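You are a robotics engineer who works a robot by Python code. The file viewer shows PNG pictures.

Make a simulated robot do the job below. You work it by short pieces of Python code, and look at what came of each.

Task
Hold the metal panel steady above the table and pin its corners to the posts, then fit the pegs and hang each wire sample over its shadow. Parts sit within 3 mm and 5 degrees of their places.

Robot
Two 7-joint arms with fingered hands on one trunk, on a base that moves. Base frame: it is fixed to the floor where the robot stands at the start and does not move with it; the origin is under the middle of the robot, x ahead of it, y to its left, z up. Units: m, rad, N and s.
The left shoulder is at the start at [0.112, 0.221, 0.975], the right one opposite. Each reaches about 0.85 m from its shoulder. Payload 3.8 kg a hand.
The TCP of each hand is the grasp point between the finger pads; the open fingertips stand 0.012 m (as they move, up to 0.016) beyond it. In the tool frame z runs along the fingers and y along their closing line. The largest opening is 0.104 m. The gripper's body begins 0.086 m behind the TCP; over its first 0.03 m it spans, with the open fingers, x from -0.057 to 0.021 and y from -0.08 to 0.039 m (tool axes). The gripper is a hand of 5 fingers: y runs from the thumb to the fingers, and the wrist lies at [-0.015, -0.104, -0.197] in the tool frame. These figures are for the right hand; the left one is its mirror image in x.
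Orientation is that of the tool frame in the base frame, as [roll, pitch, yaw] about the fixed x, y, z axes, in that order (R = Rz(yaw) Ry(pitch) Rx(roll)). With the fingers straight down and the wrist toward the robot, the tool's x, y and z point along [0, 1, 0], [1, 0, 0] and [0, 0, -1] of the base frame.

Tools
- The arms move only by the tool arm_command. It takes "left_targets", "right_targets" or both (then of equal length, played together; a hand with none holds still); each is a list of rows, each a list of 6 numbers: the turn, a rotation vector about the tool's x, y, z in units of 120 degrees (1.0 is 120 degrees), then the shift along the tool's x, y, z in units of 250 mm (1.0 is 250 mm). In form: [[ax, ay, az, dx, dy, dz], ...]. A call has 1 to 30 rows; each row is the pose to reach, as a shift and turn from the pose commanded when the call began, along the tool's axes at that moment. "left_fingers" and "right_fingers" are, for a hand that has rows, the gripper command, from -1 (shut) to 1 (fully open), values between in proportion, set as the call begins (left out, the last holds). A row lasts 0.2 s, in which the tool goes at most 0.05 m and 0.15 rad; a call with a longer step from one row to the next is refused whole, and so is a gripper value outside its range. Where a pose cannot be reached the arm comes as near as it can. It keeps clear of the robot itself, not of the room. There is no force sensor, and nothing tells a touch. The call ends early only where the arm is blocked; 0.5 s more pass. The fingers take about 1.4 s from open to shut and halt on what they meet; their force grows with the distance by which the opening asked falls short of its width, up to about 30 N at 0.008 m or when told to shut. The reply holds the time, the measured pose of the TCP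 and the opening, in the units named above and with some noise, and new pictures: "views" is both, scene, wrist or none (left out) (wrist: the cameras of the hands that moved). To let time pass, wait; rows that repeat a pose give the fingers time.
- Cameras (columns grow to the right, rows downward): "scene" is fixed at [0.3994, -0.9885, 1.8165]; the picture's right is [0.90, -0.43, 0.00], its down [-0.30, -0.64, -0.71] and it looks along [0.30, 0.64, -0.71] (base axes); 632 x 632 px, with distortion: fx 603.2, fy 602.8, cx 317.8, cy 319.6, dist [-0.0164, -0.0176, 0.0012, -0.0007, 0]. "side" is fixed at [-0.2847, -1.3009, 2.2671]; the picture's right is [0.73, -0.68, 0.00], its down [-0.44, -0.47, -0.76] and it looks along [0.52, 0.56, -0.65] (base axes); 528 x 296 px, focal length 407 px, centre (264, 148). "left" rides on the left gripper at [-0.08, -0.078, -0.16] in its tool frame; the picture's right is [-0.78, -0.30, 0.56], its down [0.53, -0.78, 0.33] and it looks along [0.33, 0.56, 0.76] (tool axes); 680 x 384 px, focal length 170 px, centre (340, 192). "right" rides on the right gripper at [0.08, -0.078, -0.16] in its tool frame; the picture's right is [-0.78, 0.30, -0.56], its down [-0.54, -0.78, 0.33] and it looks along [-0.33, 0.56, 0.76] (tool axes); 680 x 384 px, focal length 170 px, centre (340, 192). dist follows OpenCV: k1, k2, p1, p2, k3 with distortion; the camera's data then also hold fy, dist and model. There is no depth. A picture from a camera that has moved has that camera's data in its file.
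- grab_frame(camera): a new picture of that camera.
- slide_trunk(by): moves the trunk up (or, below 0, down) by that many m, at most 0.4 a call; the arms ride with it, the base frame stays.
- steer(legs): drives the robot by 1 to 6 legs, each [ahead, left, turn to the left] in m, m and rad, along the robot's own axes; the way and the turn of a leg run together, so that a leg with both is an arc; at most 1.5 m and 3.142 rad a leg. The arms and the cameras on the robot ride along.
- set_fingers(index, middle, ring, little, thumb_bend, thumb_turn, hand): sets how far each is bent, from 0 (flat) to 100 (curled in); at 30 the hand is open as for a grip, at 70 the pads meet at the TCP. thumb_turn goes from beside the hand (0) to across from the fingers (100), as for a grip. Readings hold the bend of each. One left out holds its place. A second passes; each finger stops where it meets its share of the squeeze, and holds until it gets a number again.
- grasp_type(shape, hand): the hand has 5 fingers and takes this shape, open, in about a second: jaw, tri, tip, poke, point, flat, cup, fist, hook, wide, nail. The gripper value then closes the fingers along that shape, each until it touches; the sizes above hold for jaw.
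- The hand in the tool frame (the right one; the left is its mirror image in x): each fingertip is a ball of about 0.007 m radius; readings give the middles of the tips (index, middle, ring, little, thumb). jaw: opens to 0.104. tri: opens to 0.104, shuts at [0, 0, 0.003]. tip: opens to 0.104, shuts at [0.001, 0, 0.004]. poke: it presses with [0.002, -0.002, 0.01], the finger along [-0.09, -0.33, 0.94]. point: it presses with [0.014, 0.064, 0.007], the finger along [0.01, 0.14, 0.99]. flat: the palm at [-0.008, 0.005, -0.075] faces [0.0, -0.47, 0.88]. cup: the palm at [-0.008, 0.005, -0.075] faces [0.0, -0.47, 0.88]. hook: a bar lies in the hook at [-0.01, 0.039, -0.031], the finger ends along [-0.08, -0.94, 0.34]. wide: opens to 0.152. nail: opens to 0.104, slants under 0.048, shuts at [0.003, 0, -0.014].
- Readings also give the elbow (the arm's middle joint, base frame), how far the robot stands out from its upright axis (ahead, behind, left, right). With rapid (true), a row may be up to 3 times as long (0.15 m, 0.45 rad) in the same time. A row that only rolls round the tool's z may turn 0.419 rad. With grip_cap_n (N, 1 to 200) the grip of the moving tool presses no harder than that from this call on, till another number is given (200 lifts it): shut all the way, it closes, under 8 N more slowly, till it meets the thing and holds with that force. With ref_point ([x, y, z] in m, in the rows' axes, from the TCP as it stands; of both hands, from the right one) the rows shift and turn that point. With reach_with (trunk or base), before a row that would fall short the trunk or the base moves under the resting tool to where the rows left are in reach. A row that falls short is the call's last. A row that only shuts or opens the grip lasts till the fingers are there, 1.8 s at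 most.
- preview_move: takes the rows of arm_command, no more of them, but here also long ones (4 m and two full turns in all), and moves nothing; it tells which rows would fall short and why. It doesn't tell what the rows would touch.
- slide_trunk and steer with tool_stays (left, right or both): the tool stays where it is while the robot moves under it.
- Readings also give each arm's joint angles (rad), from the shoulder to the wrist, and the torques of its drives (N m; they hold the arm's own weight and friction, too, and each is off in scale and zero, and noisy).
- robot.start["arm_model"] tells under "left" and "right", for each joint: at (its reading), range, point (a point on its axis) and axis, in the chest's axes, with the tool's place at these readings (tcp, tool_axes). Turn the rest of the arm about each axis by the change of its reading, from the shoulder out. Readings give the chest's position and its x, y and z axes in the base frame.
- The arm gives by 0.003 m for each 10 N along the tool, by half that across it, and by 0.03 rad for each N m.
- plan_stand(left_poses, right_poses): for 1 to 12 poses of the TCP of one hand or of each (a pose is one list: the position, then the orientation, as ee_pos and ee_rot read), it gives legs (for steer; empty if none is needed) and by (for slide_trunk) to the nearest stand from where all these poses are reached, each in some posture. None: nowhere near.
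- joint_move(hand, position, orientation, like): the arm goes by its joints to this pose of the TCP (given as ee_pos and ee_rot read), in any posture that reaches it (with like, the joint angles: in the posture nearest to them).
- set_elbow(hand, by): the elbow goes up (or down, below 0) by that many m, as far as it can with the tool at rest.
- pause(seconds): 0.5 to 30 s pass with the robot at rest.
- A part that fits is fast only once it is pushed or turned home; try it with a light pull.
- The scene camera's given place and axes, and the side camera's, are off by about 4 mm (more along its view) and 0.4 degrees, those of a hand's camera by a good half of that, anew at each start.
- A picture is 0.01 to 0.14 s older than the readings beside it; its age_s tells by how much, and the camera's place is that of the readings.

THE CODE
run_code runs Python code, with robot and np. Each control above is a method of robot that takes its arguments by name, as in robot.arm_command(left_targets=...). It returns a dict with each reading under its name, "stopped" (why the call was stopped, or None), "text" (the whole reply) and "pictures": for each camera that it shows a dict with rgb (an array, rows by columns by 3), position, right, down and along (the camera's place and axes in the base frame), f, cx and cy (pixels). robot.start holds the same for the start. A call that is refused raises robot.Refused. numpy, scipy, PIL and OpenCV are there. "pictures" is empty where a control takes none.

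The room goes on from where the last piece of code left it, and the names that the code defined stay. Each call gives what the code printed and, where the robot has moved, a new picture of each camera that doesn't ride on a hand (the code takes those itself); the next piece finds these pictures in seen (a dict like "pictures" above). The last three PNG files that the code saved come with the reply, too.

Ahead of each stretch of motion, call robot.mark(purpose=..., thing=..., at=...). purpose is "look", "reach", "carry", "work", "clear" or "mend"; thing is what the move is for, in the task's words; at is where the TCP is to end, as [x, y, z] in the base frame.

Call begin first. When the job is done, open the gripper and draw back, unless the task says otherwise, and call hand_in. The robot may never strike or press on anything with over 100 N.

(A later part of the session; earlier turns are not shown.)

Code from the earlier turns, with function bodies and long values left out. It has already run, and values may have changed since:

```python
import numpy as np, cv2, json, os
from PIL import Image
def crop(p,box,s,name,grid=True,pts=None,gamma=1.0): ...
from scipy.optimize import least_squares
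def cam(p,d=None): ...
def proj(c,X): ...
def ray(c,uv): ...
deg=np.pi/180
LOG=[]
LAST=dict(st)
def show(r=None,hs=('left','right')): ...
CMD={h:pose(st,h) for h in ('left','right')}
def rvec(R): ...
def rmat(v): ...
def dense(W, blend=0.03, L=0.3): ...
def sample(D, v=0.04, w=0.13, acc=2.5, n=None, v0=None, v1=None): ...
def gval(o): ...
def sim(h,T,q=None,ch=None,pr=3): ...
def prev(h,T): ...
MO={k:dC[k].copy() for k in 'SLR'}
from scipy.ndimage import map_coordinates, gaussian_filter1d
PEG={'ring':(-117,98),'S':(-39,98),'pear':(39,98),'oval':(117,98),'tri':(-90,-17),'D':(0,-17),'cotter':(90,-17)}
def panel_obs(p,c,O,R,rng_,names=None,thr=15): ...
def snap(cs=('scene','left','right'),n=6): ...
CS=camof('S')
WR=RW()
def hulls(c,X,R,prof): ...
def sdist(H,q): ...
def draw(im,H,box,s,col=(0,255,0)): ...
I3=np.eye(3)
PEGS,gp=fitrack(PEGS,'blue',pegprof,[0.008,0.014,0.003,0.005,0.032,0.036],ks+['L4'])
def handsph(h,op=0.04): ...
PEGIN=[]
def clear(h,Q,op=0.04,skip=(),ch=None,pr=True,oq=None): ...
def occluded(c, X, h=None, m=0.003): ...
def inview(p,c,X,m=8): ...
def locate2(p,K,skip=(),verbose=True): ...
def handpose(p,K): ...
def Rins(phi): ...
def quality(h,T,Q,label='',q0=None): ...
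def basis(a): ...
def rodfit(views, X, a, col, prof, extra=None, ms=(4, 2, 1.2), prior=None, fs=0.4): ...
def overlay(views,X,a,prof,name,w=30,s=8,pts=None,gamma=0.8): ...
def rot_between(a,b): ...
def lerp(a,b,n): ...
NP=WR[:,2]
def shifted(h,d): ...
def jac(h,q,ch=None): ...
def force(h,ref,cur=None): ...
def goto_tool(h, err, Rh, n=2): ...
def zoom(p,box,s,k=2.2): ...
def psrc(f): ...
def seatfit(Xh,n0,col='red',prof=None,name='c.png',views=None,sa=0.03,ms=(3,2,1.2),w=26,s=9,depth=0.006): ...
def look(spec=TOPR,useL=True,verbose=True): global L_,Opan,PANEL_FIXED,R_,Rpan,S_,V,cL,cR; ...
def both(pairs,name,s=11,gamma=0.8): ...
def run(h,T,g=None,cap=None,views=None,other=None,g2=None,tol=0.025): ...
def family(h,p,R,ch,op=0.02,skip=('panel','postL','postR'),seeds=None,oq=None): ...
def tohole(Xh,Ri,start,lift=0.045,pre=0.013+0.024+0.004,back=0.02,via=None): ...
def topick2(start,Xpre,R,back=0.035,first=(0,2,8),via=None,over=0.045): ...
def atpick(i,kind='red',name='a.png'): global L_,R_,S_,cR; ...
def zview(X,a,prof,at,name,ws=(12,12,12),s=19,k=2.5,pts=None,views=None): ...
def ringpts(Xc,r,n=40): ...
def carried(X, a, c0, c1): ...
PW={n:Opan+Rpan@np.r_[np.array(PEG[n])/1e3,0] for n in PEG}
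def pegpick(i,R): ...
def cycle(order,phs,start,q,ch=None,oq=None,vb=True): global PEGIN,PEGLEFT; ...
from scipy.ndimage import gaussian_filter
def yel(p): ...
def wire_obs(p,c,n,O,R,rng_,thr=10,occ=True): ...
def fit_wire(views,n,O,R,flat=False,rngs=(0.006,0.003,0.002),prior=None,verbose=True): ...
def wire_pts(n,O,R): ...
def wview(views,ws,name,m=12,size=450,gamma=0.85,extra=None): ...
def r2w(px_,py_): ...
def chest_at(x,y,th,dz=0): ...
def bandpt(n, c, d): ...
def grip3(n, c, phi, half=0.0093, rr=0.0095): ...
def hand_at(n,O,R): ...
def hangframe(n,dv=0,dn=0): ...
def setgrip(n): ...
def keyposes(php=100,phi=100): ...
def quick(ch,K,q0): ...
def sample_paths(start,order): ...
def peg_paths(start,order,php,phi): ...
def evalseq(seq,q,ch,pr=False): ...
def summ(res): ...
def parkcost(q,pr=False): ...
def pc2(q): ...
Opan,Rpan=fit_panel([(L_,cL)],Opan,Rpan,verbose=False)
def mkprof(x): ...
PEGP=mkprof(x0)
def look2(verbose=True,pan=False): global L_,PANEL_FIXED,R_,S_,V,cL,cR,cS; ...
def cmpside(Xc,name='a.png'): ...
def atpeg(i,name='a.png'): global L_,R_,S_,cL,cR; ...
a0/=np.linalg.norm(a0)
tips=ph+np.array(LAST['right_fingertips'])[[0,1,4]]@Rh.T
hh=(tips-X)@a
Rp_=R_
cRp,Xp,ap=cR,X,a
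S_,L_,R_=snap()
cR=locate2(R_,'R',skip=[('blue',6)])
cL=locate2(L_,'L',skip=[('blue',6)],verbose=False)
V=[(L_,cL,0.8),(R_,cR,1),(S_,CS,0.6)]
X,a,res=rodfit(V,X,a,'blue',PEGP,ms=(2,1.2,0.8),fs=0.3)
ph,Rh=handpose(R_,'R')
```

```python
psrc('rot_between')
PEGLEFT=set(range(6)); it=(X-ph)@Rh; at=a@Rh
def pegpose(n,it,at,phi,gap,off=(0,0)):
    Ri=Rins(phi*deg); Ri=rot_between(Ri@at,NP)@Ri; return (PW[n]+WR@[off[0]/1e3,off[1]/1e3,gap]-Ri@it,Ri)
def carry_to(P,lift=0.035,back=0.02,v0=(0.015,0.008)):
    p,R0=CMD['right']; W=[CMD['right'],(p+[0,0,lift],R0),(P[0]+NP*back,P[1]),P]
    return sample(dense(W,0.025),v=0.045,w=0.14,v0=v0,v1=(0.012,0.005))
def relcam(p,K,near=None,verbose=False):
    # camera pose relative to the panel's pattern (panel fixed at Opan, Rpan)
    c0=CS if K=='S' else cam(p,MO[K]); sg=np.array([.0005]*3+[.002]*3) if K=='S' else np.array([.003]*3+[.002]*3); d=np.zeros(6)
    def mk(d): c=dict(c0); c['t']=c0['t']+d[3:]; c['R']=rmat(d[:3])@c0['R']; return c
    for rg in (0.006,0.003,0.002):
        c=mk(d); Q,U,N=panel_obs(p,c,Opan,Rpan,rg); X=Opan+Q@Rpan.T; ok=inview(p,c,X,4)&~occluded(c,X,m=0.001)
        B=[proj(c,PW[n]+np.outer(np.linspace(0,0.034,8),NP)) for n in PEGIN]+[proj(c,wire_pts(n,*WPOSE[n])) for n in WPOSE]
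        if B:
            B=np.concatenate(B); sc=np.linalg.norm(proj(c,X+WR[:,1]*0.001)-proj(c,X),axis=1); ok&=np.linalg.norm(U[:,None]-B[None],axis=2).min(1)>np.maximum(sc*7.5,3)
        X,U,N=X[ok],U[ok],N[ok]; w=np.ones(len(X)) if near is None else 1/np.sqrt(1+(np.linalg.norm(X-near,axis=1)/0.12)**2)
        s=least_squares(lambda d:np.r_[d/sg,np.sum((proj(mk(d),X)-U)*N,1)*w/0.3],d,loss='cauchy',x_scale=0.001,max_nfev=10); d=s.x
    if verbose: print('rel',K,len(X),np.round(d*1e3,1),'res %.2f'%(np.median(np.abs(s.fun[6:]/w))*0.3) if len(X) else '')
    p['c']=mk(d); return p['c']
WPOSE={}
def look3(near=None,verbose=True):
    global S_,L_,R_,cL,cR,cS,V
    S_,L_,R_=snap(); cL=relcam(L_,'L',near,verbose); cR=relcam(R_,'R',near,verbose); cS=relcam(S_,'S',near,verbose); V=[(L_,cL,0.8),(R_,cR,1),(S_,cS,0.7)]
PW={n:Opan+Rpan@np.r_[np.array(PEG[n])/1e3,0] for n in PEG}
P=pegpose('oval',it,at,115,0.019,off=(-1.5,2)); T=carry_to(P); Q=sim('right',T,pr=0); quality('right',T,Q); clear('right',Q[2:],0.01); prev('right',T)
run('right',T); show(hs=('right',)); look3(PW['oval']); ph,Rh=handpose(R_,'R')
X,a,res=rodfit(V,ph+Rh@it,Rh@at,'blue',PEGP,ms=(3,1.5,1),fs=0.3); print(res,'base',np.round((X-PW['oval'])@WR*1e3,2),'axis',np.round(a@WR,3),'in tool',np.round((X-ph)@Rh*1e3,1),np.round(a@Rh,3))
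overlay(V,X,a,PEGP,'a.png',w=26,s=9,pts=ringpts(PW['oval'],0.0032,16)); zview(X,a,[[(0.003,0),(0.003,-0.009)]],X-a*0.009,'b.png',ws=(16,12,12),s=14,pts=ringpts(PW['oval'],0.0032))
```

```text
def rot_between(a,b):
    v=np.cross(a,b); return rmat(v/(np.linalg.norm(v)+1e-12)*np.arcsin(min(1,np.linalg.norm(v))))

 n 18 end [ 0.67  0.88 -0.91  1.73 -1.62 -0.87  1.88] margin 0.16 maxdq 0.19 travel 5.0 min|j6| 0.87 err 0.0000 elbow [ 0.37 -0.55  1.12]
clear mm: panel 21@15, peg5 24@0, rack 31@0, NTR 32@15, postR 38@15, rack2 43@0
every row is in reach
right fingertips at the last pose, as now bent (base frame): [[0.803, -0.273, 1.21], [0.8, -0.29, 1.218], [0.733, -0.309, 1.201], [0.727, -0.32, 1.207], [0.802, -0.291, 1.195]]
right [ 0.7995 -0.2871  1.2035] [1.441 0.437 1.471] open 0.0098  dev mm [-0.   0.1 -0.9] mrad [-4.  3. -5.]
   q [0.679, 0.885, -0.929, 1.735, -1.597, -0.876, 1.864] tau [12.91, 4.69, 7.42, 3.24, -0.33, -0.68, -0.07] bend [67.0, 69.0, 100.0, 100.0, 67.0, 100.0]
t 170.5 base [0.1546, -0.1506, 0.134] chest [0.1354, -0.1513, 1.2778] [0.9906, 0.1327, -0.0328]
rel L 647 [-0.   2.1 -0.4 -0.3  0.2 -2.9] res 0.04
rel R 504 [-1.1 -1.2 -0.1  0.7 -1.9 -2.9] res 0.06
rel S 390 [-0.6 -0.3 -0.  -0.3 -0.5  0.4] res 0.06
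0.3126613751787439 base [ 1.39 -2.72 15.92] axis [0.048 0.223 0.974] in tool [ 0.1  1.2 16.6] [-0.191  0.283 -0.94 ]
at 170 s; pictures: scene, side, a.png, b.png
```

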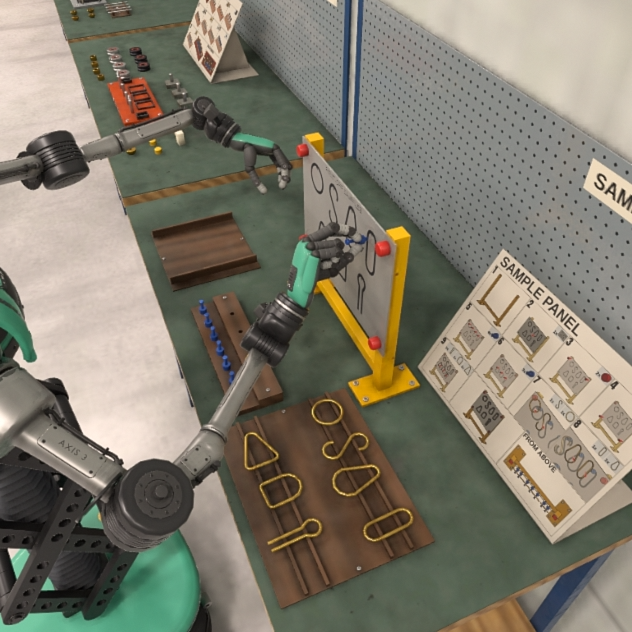

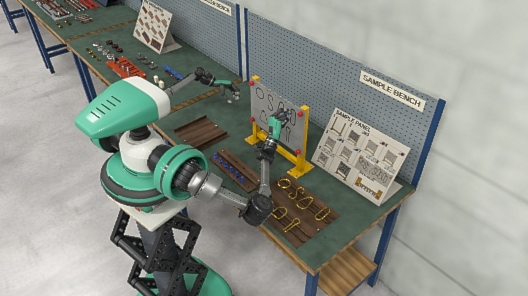

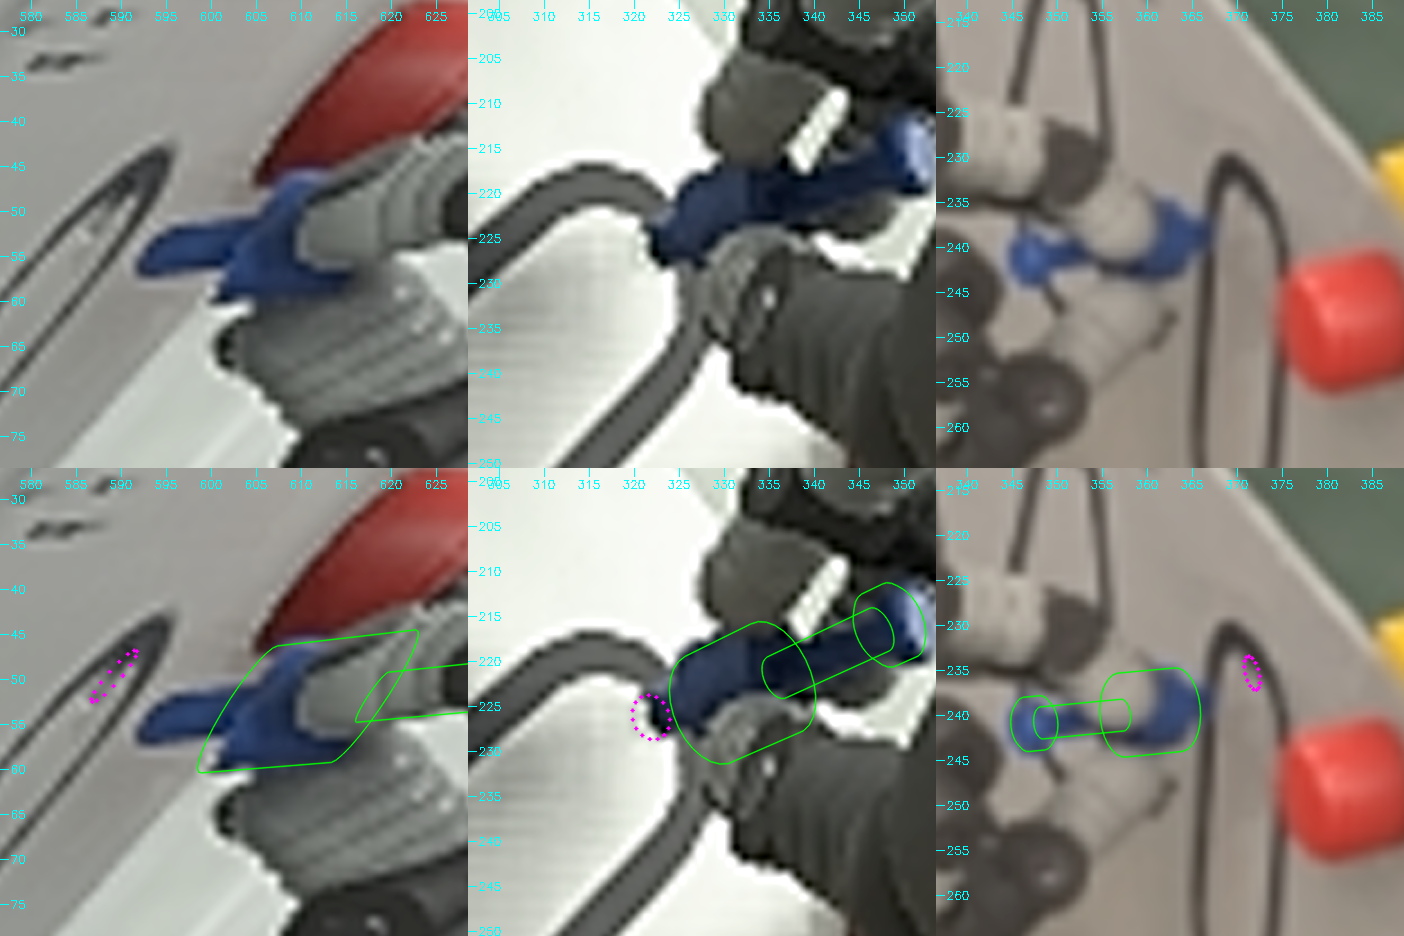

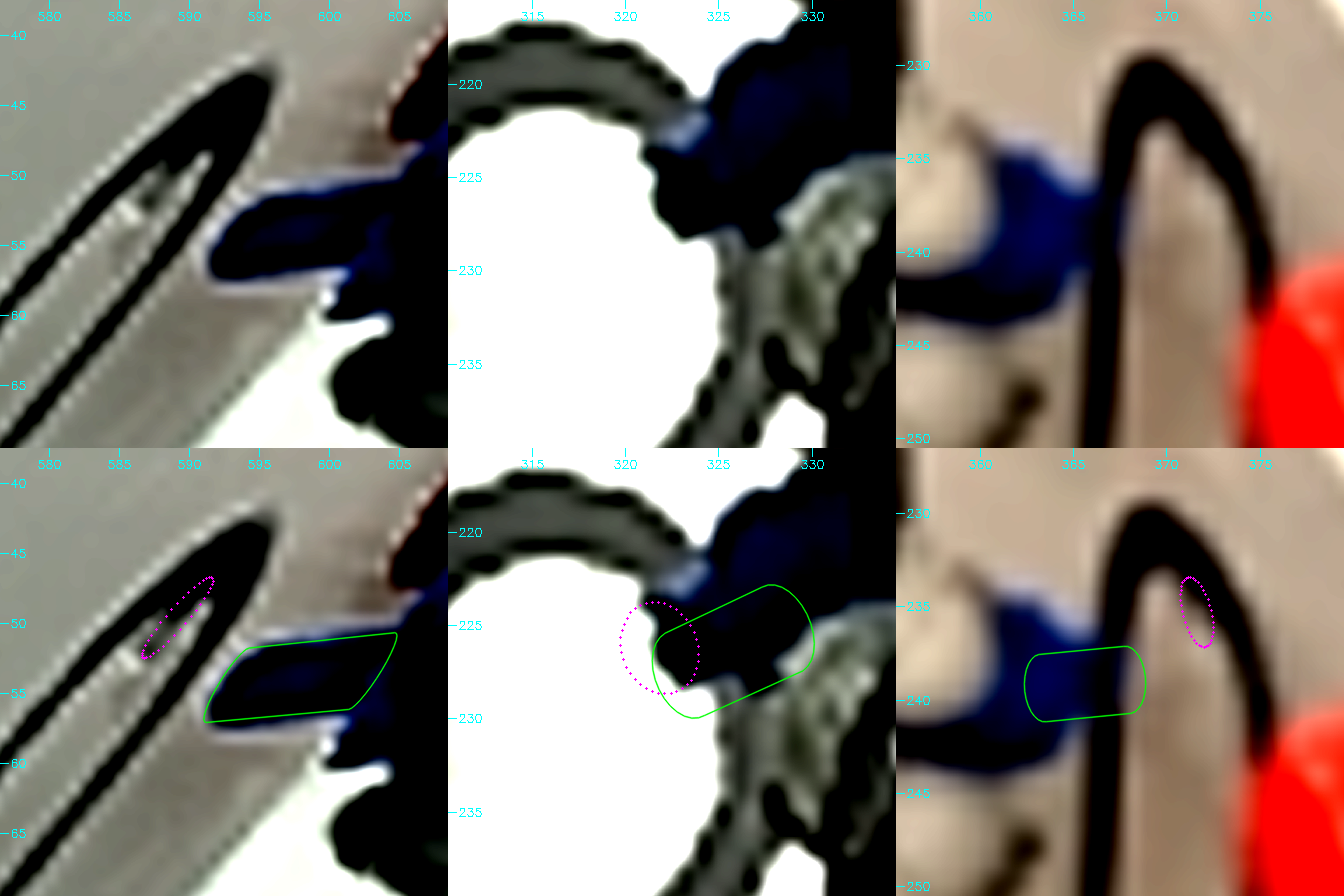

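```python
SHANK=[[(0.0029,0),(0.0029,-0.008),(0.0022,-0.009)]]
PEGT=[[(0.0076,0),(0.0076,0.012)],[(0.0027,0.012),(0.0027,0.0295)],[(0.0035,0.0287),(0.0049,0.0295),(0.0049,0.0328),(0.0041,0.0336)]]
def blue(p):
    if 'bl' not in p: f=p['f32']; p['bl']=gaussian_filter(f[...,2]-0.65*f[...,0]-0.35*f[...,1],0.45).astype(np.float32)
    return p['bl']
def fingersph(ph,Rh,st=None):
    t=np.array((st or LAST)['right_fingertips']); S=[]
    for k in (0,1):
        e=np.array([t[k,0],t[k,1]*0.6+0.024,-0.034]); S+=[np.r_[t[k]+(e-t[k])*u,0.0072+0.002*u] for u in np.linspace(0,1,9)]
    e=np.array([0.004,t[4,1]*0.5-0.027,-0.045]); S+=[np.r_[t[4]+(e-t[4])*u,0.0078+0.004*u] for u in np.linspace(0,1,11)]
    S=np.array(S); H=handsph('right',0.01); H=H[H[:,2]<-0.04] ; S=np.r_[S,H[:-1]]; return np.c_[ph+S[:,:3]@Rh.T,S[:,3]]
def hidden(c,X,S,m=0.0005):
    d=X-c['t']; L=np.linalg.norm(d,axis=1); d=d/L[:,None]; S=S[np.linalg.norm(S[:,:3]-c['t'],axis=1)>S[:,3]+0.005]; t=(S[:,:3]-c['t'])@d.T
    dist=np.linalg.norm(c['t']+t[...,None]*d[None]-S[:,None,:3],axis=2); return ((dist<S[:,3:4]+m)&(t<L[None]+0.001)&(t>0)).any(0)
def silpts(c,X,B,prof,step=0.8):
    H=hulls(c,X,B,prof); U=[];N=[];Z=[]
    for k,h in enumerate(H):
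        h=np.asarray(h).reshape(-1,2); ce=h.mean(0); e=np.roll(h,-1,0)-h; l=np.linalg.norm(e,axis=1); s=np.r_[0,np.cumsum(l)]; t=np.arange(0,s[-1],step); i=np.clip(np.searchsorted(s,t,'right')-1,0,len(h)-1)
        u=h[i]+e[i]*((t-s[i])/np.maximum(l[i],1e-9))[:,None]; n=np.c_[e[i,1],-e[i,0]]/np.maximum(l[i],1e-9)[:,None]; n*=np.sign(np.sum(n*(u-ce),1))[:,None]
        oth=[x for j,x in enumerate(H) if j!=k]; ok=sdist(oth,u+n*0.8)>0.9 if oth else np.ones(len(u),bool); U.append(u[ok]); N.append(n[ok]); hs=[q[1] for q in prof[k]]; Z+=[(min(hs),max(hs))]*ok.sum()
    U,N,Z=np.concatenate(U),np.concatenate(N),np.array(Z); d=np.array([ray(c,u) for u in U]); d/=np.linalg.norm(d,axis=1)[:,None]; a=B[:,2]; w=X-c['t']; da=d@a
    hh=np.clip((da*(d@w)-w@a)/(1-da*da),Z[:,0],Z[:,1]); tt=np.sum((w+hh[:,None]*a)*d,1); return U,N,c['t']+d*tt[:,None]
def edgefit(views,X,a,prof,S=None,ms=(2.5,1.5,1.2),prior=None,clipn=None,chan=blue,thr=9):
    B=basis(a)
    for m in ms:
        ob=[]
        for p,c,w in views:
            U,N,P=silpts(c,X,B,prof); ok=np.ones(len(U),bool) if S is None else ~hidden(c,P,S)
            if clipn is not None: ok&=(P-clipn)@NP>0.001
            t=np.arange(-m-1,m+1.01,0.1); g=chan(p); pr=map_coordinates(g,[U[:,1,None]+N[:,1,None]*t,U[:,0,None]+N[:,0,None]*t],order=3,mode='nearest',prefilter=True) if False else map_coordinates(g,[U[:,1,None]+N[:,1,None]*t,U[:,0,None]+N[:,0,None]*t],order=1,mode='nearest')
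            pr=gaussian_filter1d(pr,3,axis=1); gr=pr[:,:-20]-pr[:,20:]; out=pr[:,20:]; gr=gr*np.clip(1.3-out/np.maximum(pr[:,:-20],1),0,1); i=gr.argmax(1); r=np.arange(len(U)); ok&=(i>0)&(i<gr.shape[1]-1)&(gr[r,i]>thr)
            ob.append((c,(U+N*t[10:-10][i][:,None])[ok],w))
        def f(x):
            XX=X+x[:3]; BB=rmat(B[:,:2]@x[3:5])@B; r=[sdist(hulls(c,XX,BB,prof),q)*w for c,q,w in ob if len(q)]
            if prior: r.append(prior(XX,BB))
            return np.concatenate(r)
        s=least_squares(f,np.zeros(5),loss='cauchy',f_scale=0.35,x_scale=[.001]*3+[.03]*2,max_nfev=15); X=X+s.x[:3]; B=rmat(B[:,:2]@s.x[3:5])@B
    global EOBS; EOBS=ob
    return X,B[:,2],np.median(np.abs(s.fun))
def pegview(X,a,prof,name,n=None,ws=(30,22,18),size=440,views=None):
    tl=[]
    for k,((p,c,_),w) in enumerate(zip(views or V,ws)):
        uv=proj(c,X+a*0.011); box=np.round(np.r_[uv-w,uv+w]); s=size/(2*w); im=cv2.resize(crop(p,box,s,None,gamma=0.7),(size,size)); im2=draw(im.copy(),hulls(c,X,basis(a),prof),box,s)
        for q in EOBS[k][1]: cv2.circle(im2,(int((q[0]-box[0]+.5)*s),int((q[1]-box[1]+.5)*s)),1,(255,255,0),-1)
        if n:
            for q in proj(c,ringpts(PW[n],0.0032,24)): cv2.circle(im2,(int((q[0]-box[0]+.5)*s),int((q[1]-box[1]+.5)*s)),1,(255,0,255),-1)
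        tl.append(np.vstack([im,im2]))
    Image.fromarray(np.hstack(tl)).save(name)
def pegreport(n,X,a,res):
    ph,Rh=handpose(R_,'R'); print('res %.2f'%res,[len(o[1]) for o in EOBS],'base',np.round((X-PW[n])@WR*1e3,2),'tip',np.round((X-a*0.009-PW[n])@WR*1e3,2),'axis',np.round(a@WR,3),'in tool',np.round((X-ph)@Rh*1e3,1),np.round(a@Rh,3))
FS=fingersph(ph,Rh); X,a,res=edgefit(V,X,a,PEGT+SHANK,FS,ms=(3,2,1.5,1.2)); pegreport('oval',X,a,res); pegview(X,a,PEGT+SHANK,'a.png','oval')
tips=ph+np.array(LAST['right_fingertips'])[[0,1,4]]@Rh.T; hh=(tips-X)@a; print('height',np.round(hh*1e3,1),'radial',np.round(np.linalg.norm(tips-X-hh[:,None]*a,axis=1)*1e3,1))
```

```text
res 0.20 [68, 63, 38] base [-0.06 -2.19 17.2 ] tip [-1.3  -4.38  8.56] axis [0.138 0.243 0.96 ] in tool [ 1.2  2.4 15.4] [-0.281  0.261 -0.924]
height [10.9 17.   9.8] radial [12.9  6.8 14.5]
at 170 s; pictures: a.png
```

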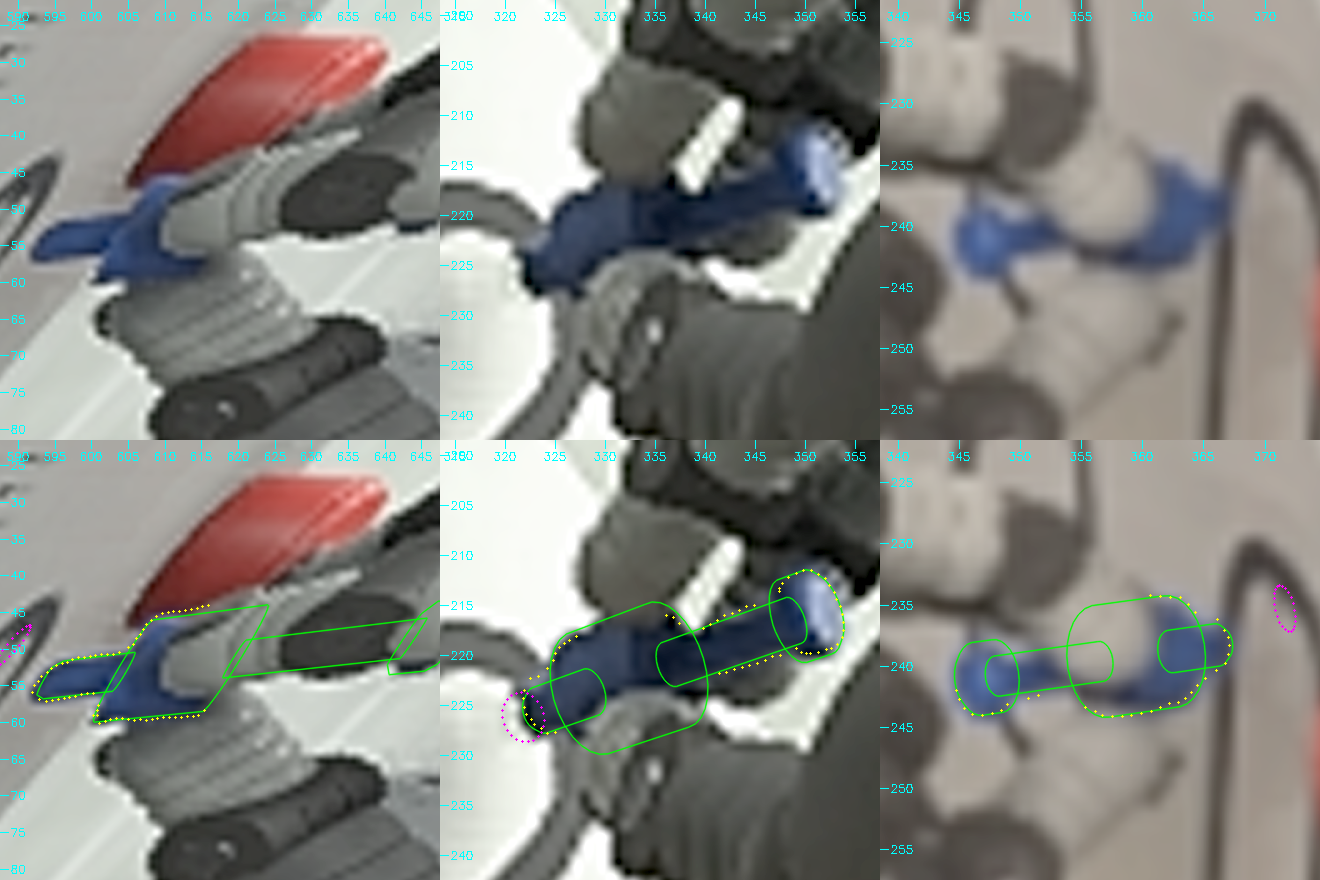

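```python
def square(n,X,a,gap,rows_=None,off=(0,0),L=0.009):
    ph,Rh=handpose(R_,'R'); dR=rot_between(a,NP); tip=X-a*L; tip1=PW[n]+WR@[off[0]/1e3,off[1]/1e3,gap]; p,R=CMD['right']; rv=rvec(dR)
    k=rows_ or max(2,int(np.ceil(np.linalg.norm(rv)/0.08))+1); ts=np.arange(1,k+1)/k; ts=ts*ts*(3-2*ts)*0.5+ts*0.5
    return [(p+(tip1-tip)*t+(rmat(rv*t)-I3)@(ph-tip),rmat(rv*t)@R) for t in ts]
def remeasure(n,verbose=False,clip=False,name='a.png',prior=None,ms=(2.5,1.5,1.2)):
    global X,a,cRp,FS
    cRp=cR; look3(PW[n],verbose); X,a=carried(X,a,cRp,cR); FS=fingersph(*handpose(R_,'R'))
    X,a,res=edgefit(V,X,a,PEGT+SHANK,FS,ms=ms,clipn=PW[n] if clip else None,prior=prior); pegreport(n,X,a,res); pegview(X,a,PEGT+SHANK,name,n)
T=square('oval',X,a,0.004); Q=sim('right',T,pr=0); quality('right',T,Q); clear('right',Q,0.01)
run('right',T); show(hs=('right',)); remeasure('oval')
```

```text
n 5 end [ 0.73  0.71 -0.98  1.48 -1.86 -1.13  1.9 ] margin 0.82 maxdq 0.06 travel 1.1 min|j6| 0.92 err 0.0000 elbow [ 0.39 -0.51  1.1 ]
clear mm: panel 14@4, NTR 32@4, postR 35@4, NBR 102@4, belly 113@4, rack 121@4
right [ 0.8044 -0.2855  1.2029] [1.175 0.391 1.222] open 0.009  dev mm [-0.5 -0.1 -0.1] mrad [-2.  2. -6.]
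   q [0.723, 0.71, -0.979, 1.482, -1.857, -1.124, 1.885] tau [13.73, 3.85, 6.6, 3.68, -0.21, -0.62, -0.08] bend [67.0, 69.0, 100.0, 100.0, 67.0, 100.0]
t 172.0 base [0.1546, -0.1506, 0.134] chest [0.1354, -0.1512, 1.2778] [0.9906, 0.1326, -0.0328]
res 0.25 [53, 55, 39] base [-0.79  1.18 12.11] tip [-0.97  0.8   3.12] axis [0.02  0.041 0.999] in tool [ 1.2  2.8 15.9] [-0.312  0.29  -0.905]
at 172 s; pictures: scene, side, a.png
```

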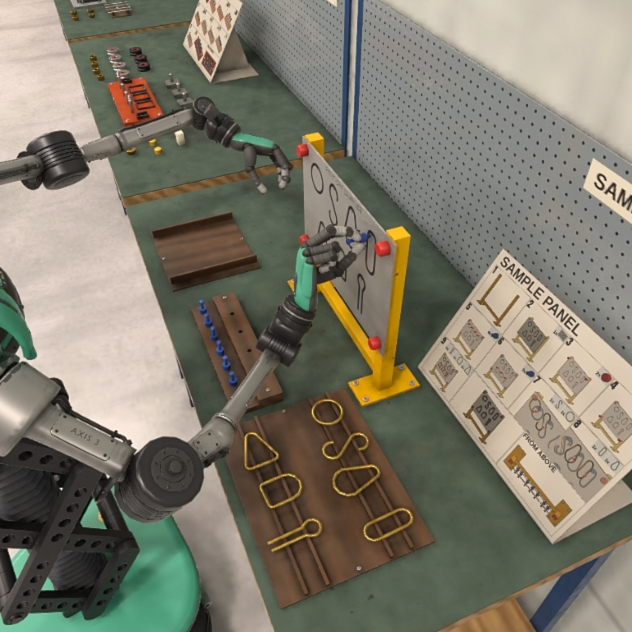

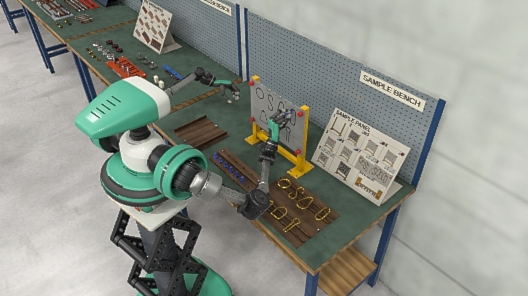

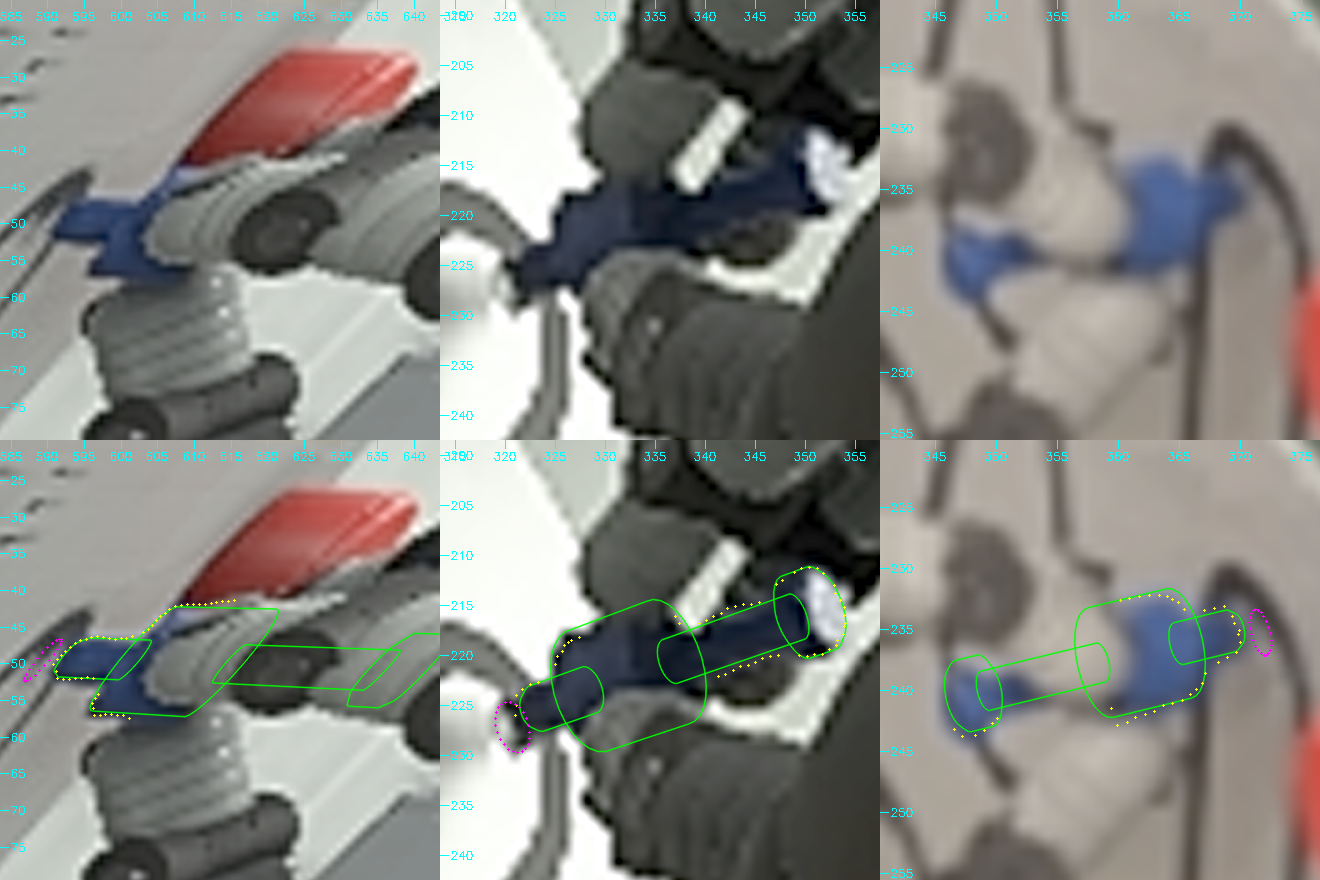

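```python
run('right',lerp(CMD['right'],shifted('right',[1.0,-1.0,-1.5]),2)); show(hs=('right',)); remeasure('oval')
```

```text
right [ 0.806  -0.2865  1.2036] [1.175 0.392 1.224] open 0.0089  dev mm [-0.4 -0.   1.6] mrad [-3.  3. -4.]
   q [0.724, 0.709, -0.979, 1.475, -1.859, -1.124, 1.892] tau [13.62, 4.09, 6.45, 3.24, -0.32, -0.78, 0.0] bend [68.0, 69.0, 100.0, 100.0, 67.0, 100.0]
t 172.7 base [0.1546, -0.1506, 0.134] chest [0.1354, -0.1512, 1.2778] [0.9906, 0.1327, -0.0328]
res 0.21 [58, 58, 38] base [ 0.32  0.2  10.57] tip [ 0.06 -0.31  1.59] axis [0.029 0.056 0.998] in tool [ 1.4  2.5 15.9] [-0.325  0.297 -0.898]
at 173 s; pictures: scene, side, a.png
```

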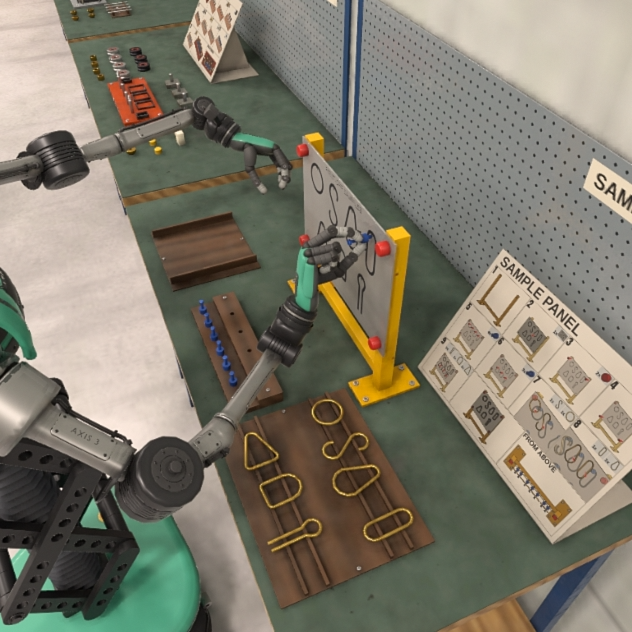

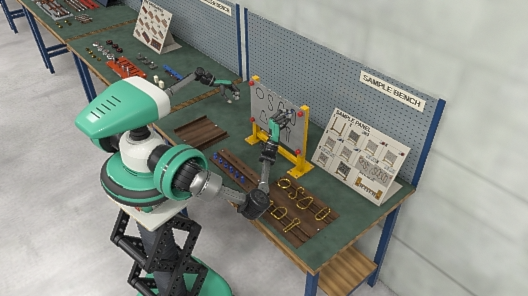

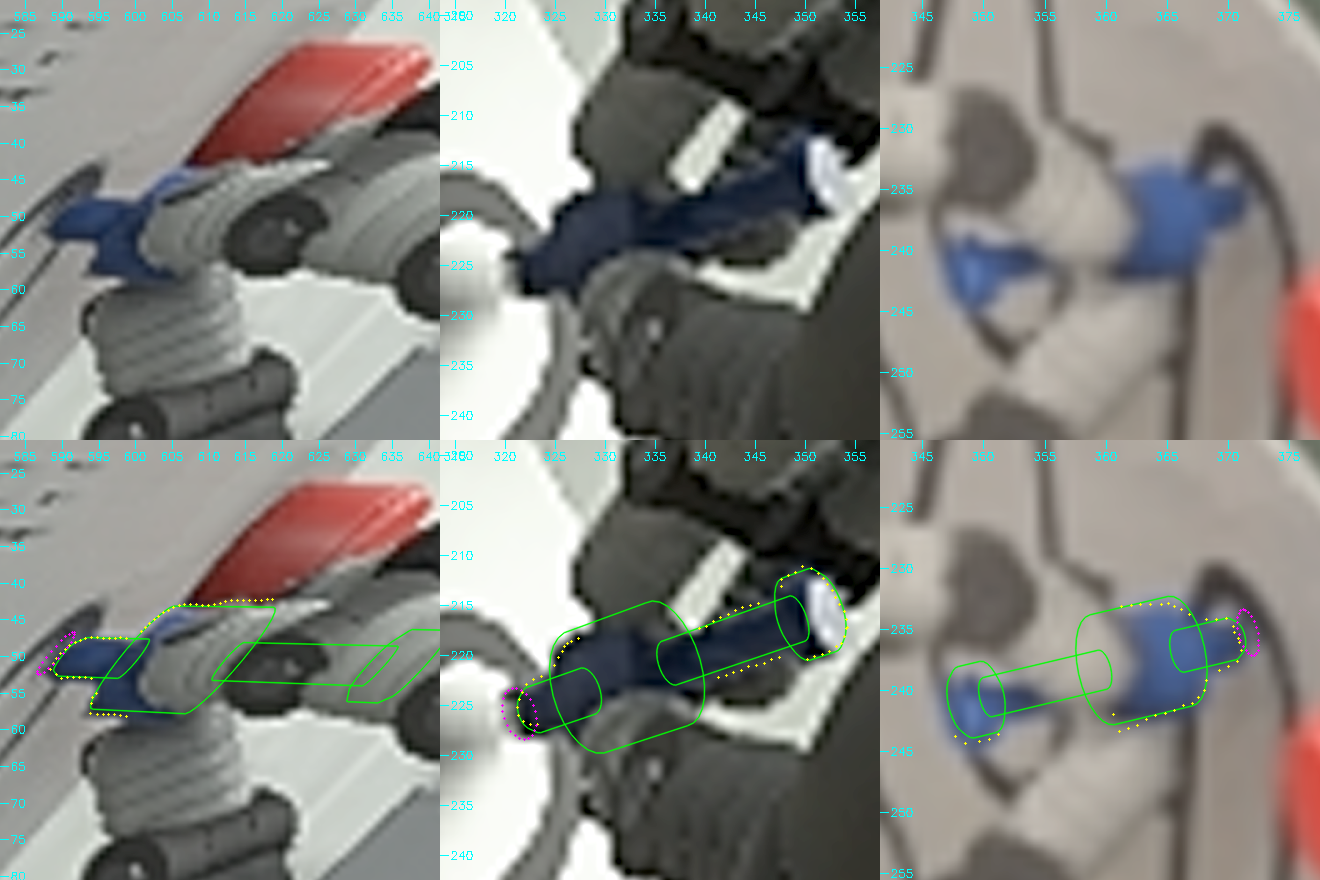

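```python
ref=dict(LAST); robot.mark(purpose='work',thing='peg for the oval',at=[float(x) for x in shifted('right',[0,0,-10.5])[0]])
run('right',lerp(CMD['right'],shifted('right',[0,0,-7]),3)); show(hs=('right',)); print('F',np.round(force('right',ref),1)); remeasure('oval',clip=True)
```

```text
right [ 0.8097 -0.2879  1.2021] [1.173 0.392 1.223] open 0.009  dev mm [-3.7 -1.1  0.1] mrad [-3.  1. -5.]
   q [0.737, 0.698, -0.983, 1.449, -1.866, -1.126, 1.908] tau [13.77, 3.63, 6.36, 2.28, 0.29, -0.12, -0.04] bend [68.0, 69.0, 100.0, 100.0, 67.0, 100.0]
t 173.6 base [0.1545, -0.1506, 0.134] chest [0.1351, -0.1512, 1.2765] [0.9907, 0.1326, -0.0317]
F [-0.9 -0.5 -5.1]
res 0.19 [41, 52, 31] base [1.35 0.61 6.55] tip [ 0.95  0.19 -2.43] axis [0.044 0.047 0.998] in tool [ 1.1  2.5 16. ] [-0.336  0.284 -0.898]
at 174 s; pictures: scene, side, a.png
```

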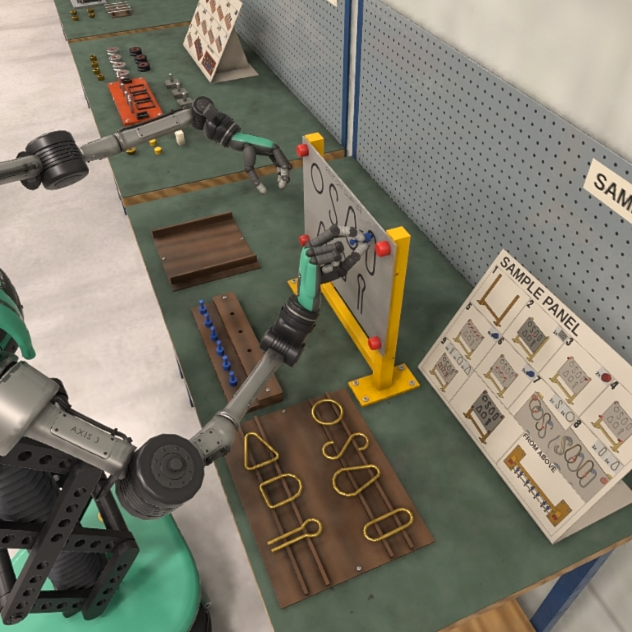

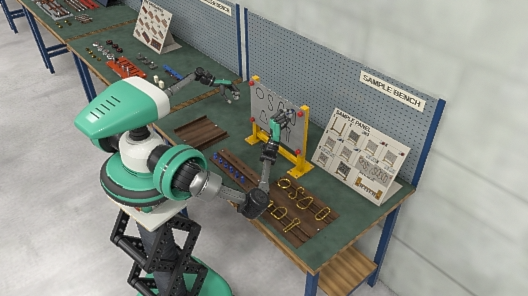

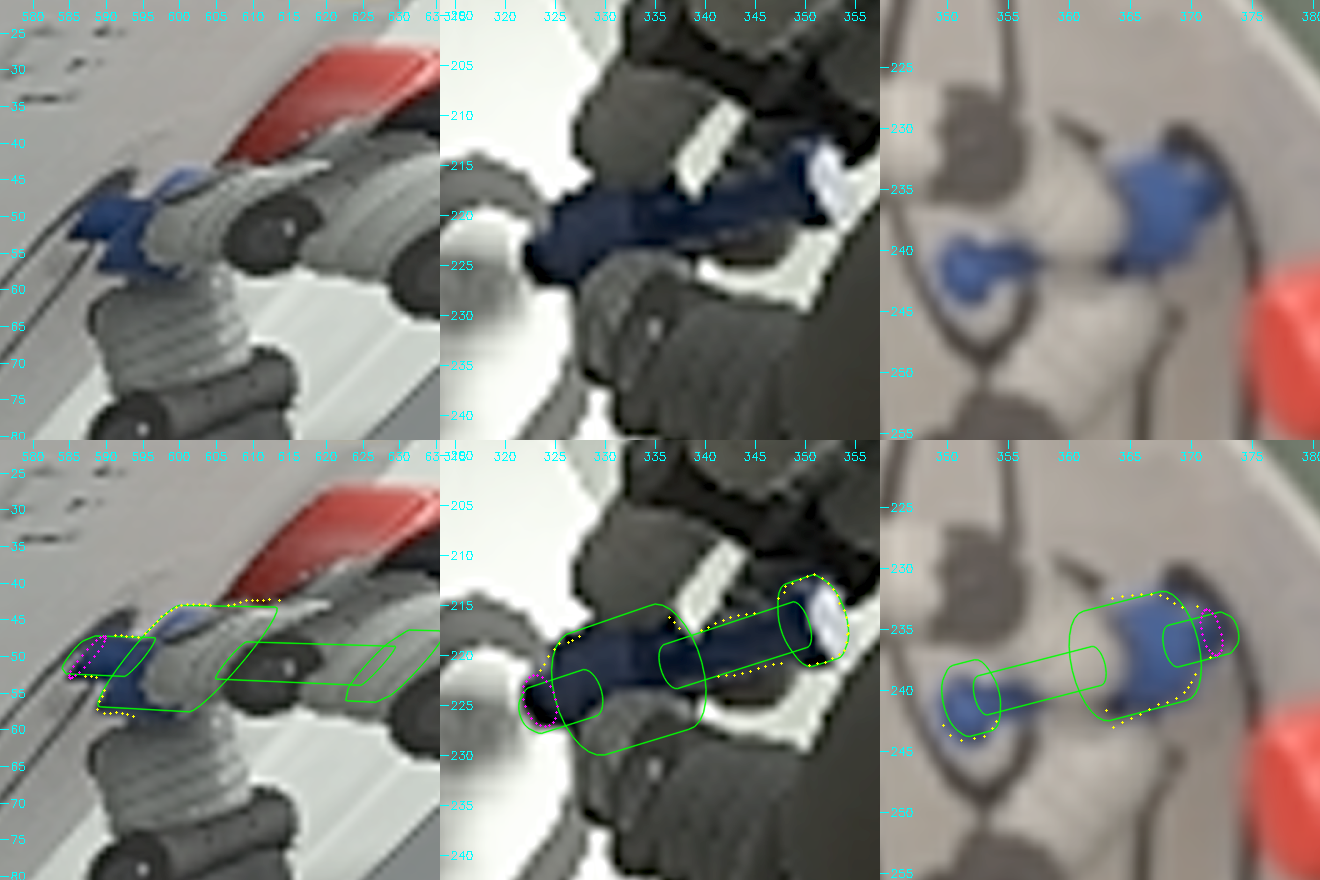

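```python
def pushrows(d,a=None,pivot=None,k=4,lat=(0,0)):
    p,R=CMD['right']; ph=handpose(R_,'R')[0]; rv=rvec(rot_between(a,NP)) if a is not None else np.zeros(3); ts=np.arange(1,k+1)/k; ts=ts*ts*(3-2*ts)*0.5+ts*0.5; out=[]
    for t in ts:
        s=min(1,t*1.6); out.append((p+WR@np.array([lat[0]*s,lat[1]*s,-d*t])/1e3+((rmat(rv*s)-I3)@(ph-pivot) if a is not None else 0),rmat(rv*s)@R))
    return out
run('right',pushrows(11,a,PW['oval'],4,lat=(0.6,0))); show(hs=('right',)); print('F',np.round(force('right',ref),1)); remeasure('oval',clip=True)
```

```text
right [ 0.8171 -0.2862  1.2032] [1.118 0.373 1.161] open 0.0089  dev mm [-7.6  0.7  2.2] mrad [-2. -7. -2.]
   q [0.77, 0.634, -0.993, 1.337, -1.915, -1.183, 1.918] tau [15.6, 3.03, 6.54, 0.78, 1.11, 1.19, 0.08] bend [67.0, 68.0, 100.0, 100.0, 67.0, 100.0]
t 174.9 base [0.1546, -0.1506, 0.134] chest [0.1325, -0.1518, 1.2775] [0.9907, 0.1326, -0.03]
F [ -3.3   0.3 -15.3]
res 0.17 [9, 22, 21] base [-0.19 -0.09  0.41] tip [-0.32 -0.75 -8.56] axis [0.014 0.074 0.997] in tool [ 2.8  1.8 14. ] [-0.376  0.345 -0.86 ]
at 175 s; pictures: scene, side, a.png
```

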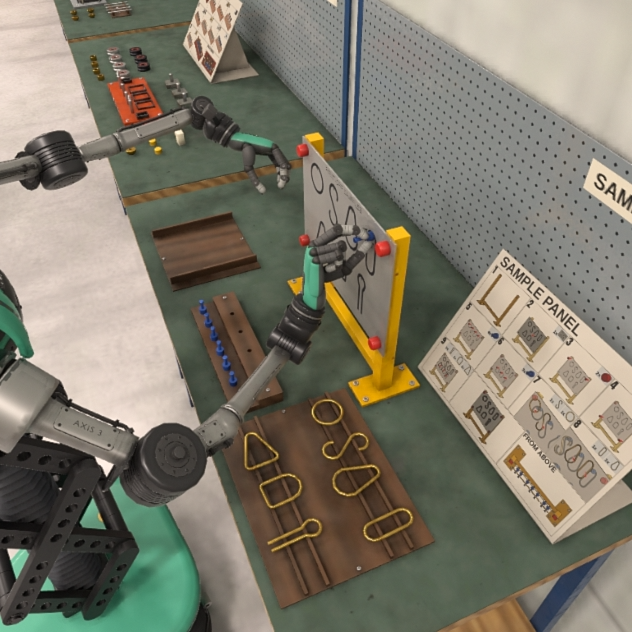

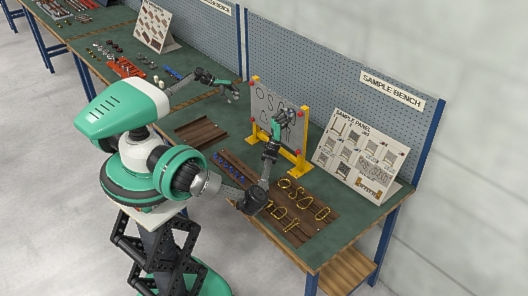

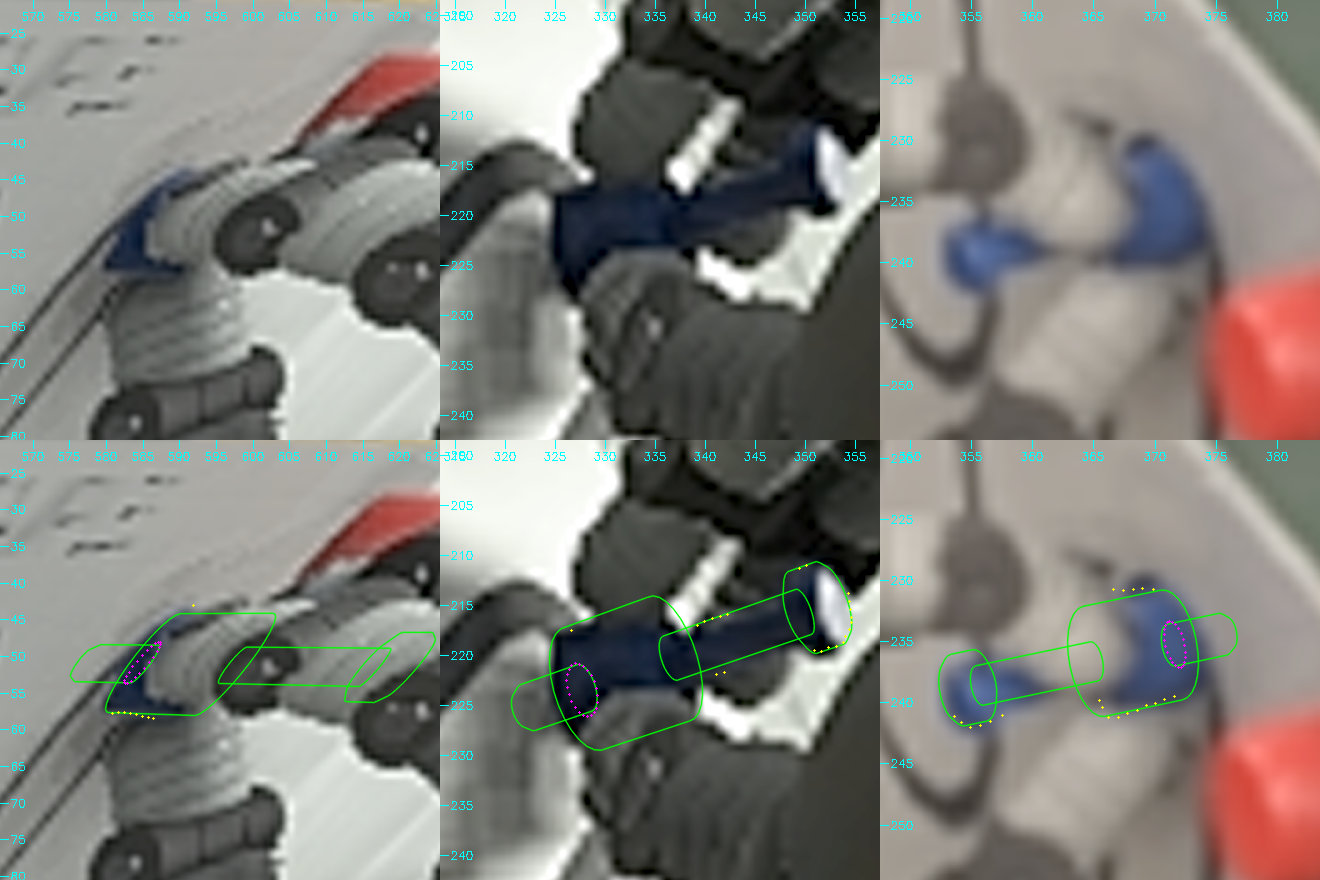

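```python
robot.mark(purpose='work',thing='peg for the oval (light pull)',at=[float(x) for x in shifted('right',[0,0,11])[0]])
run('right',lerp(CMD['right'],shifted('right',[0.3,-0.5,11.5]),3)); show(hs=('right',)); print('F',np.round(force('right',ref),1))
def seated(n,name='a.png',views=None,hand=True):
    global X,a
    look3(PW[n],False); FS=fingersph(*handpose(R_,'R')); vs=views or V
    X,a,res=edgefit(vs,PW[n]+NP*0.0004,NP,PEGT,FS,ms=(3,2,1.5,1.2),prior=lambda X,B:((X-PW[n])@WR)[:2]/0.0006); pegreport(n,X,a,res); pegview(X,a,PEGT,name,n)
seated('oval')
```

```text
right [ 0.8162 -0.2878  1.2018] [1.128 0.376 1.163] open 0.0079  dev mm [ 3.  -1.   1.3] mrad [-2.  3. -4.]
   q [0.754, 0.649, -0.986, 1.374, -1.902, -1.176, 1.897] tau [12.73, 2.44, 4.67, 3.42, -0.48, -0.78, 0.04] bend [67.0, 68.0, 100.0, 100.0, 68.0, 100.0]
t 176.0 base [0.1549, -0.1506, 0.134] chest [0.1358, -0.1506, 1.2775] [0.9906, 0.1329, -0.0333]
F [-1.4 -2.   2.6]
res 0.20 [31, 31, 36] base [ 0.44  0.32 -0.03] tip [ 0.15  0.46 -9.03] axis [ 0.032 -0.016  0.999] in tool [ 2.6  2.9 16.3] [-0.358  0.254 -0.899]
at 176 s; pictures: scene, side, a.png
```

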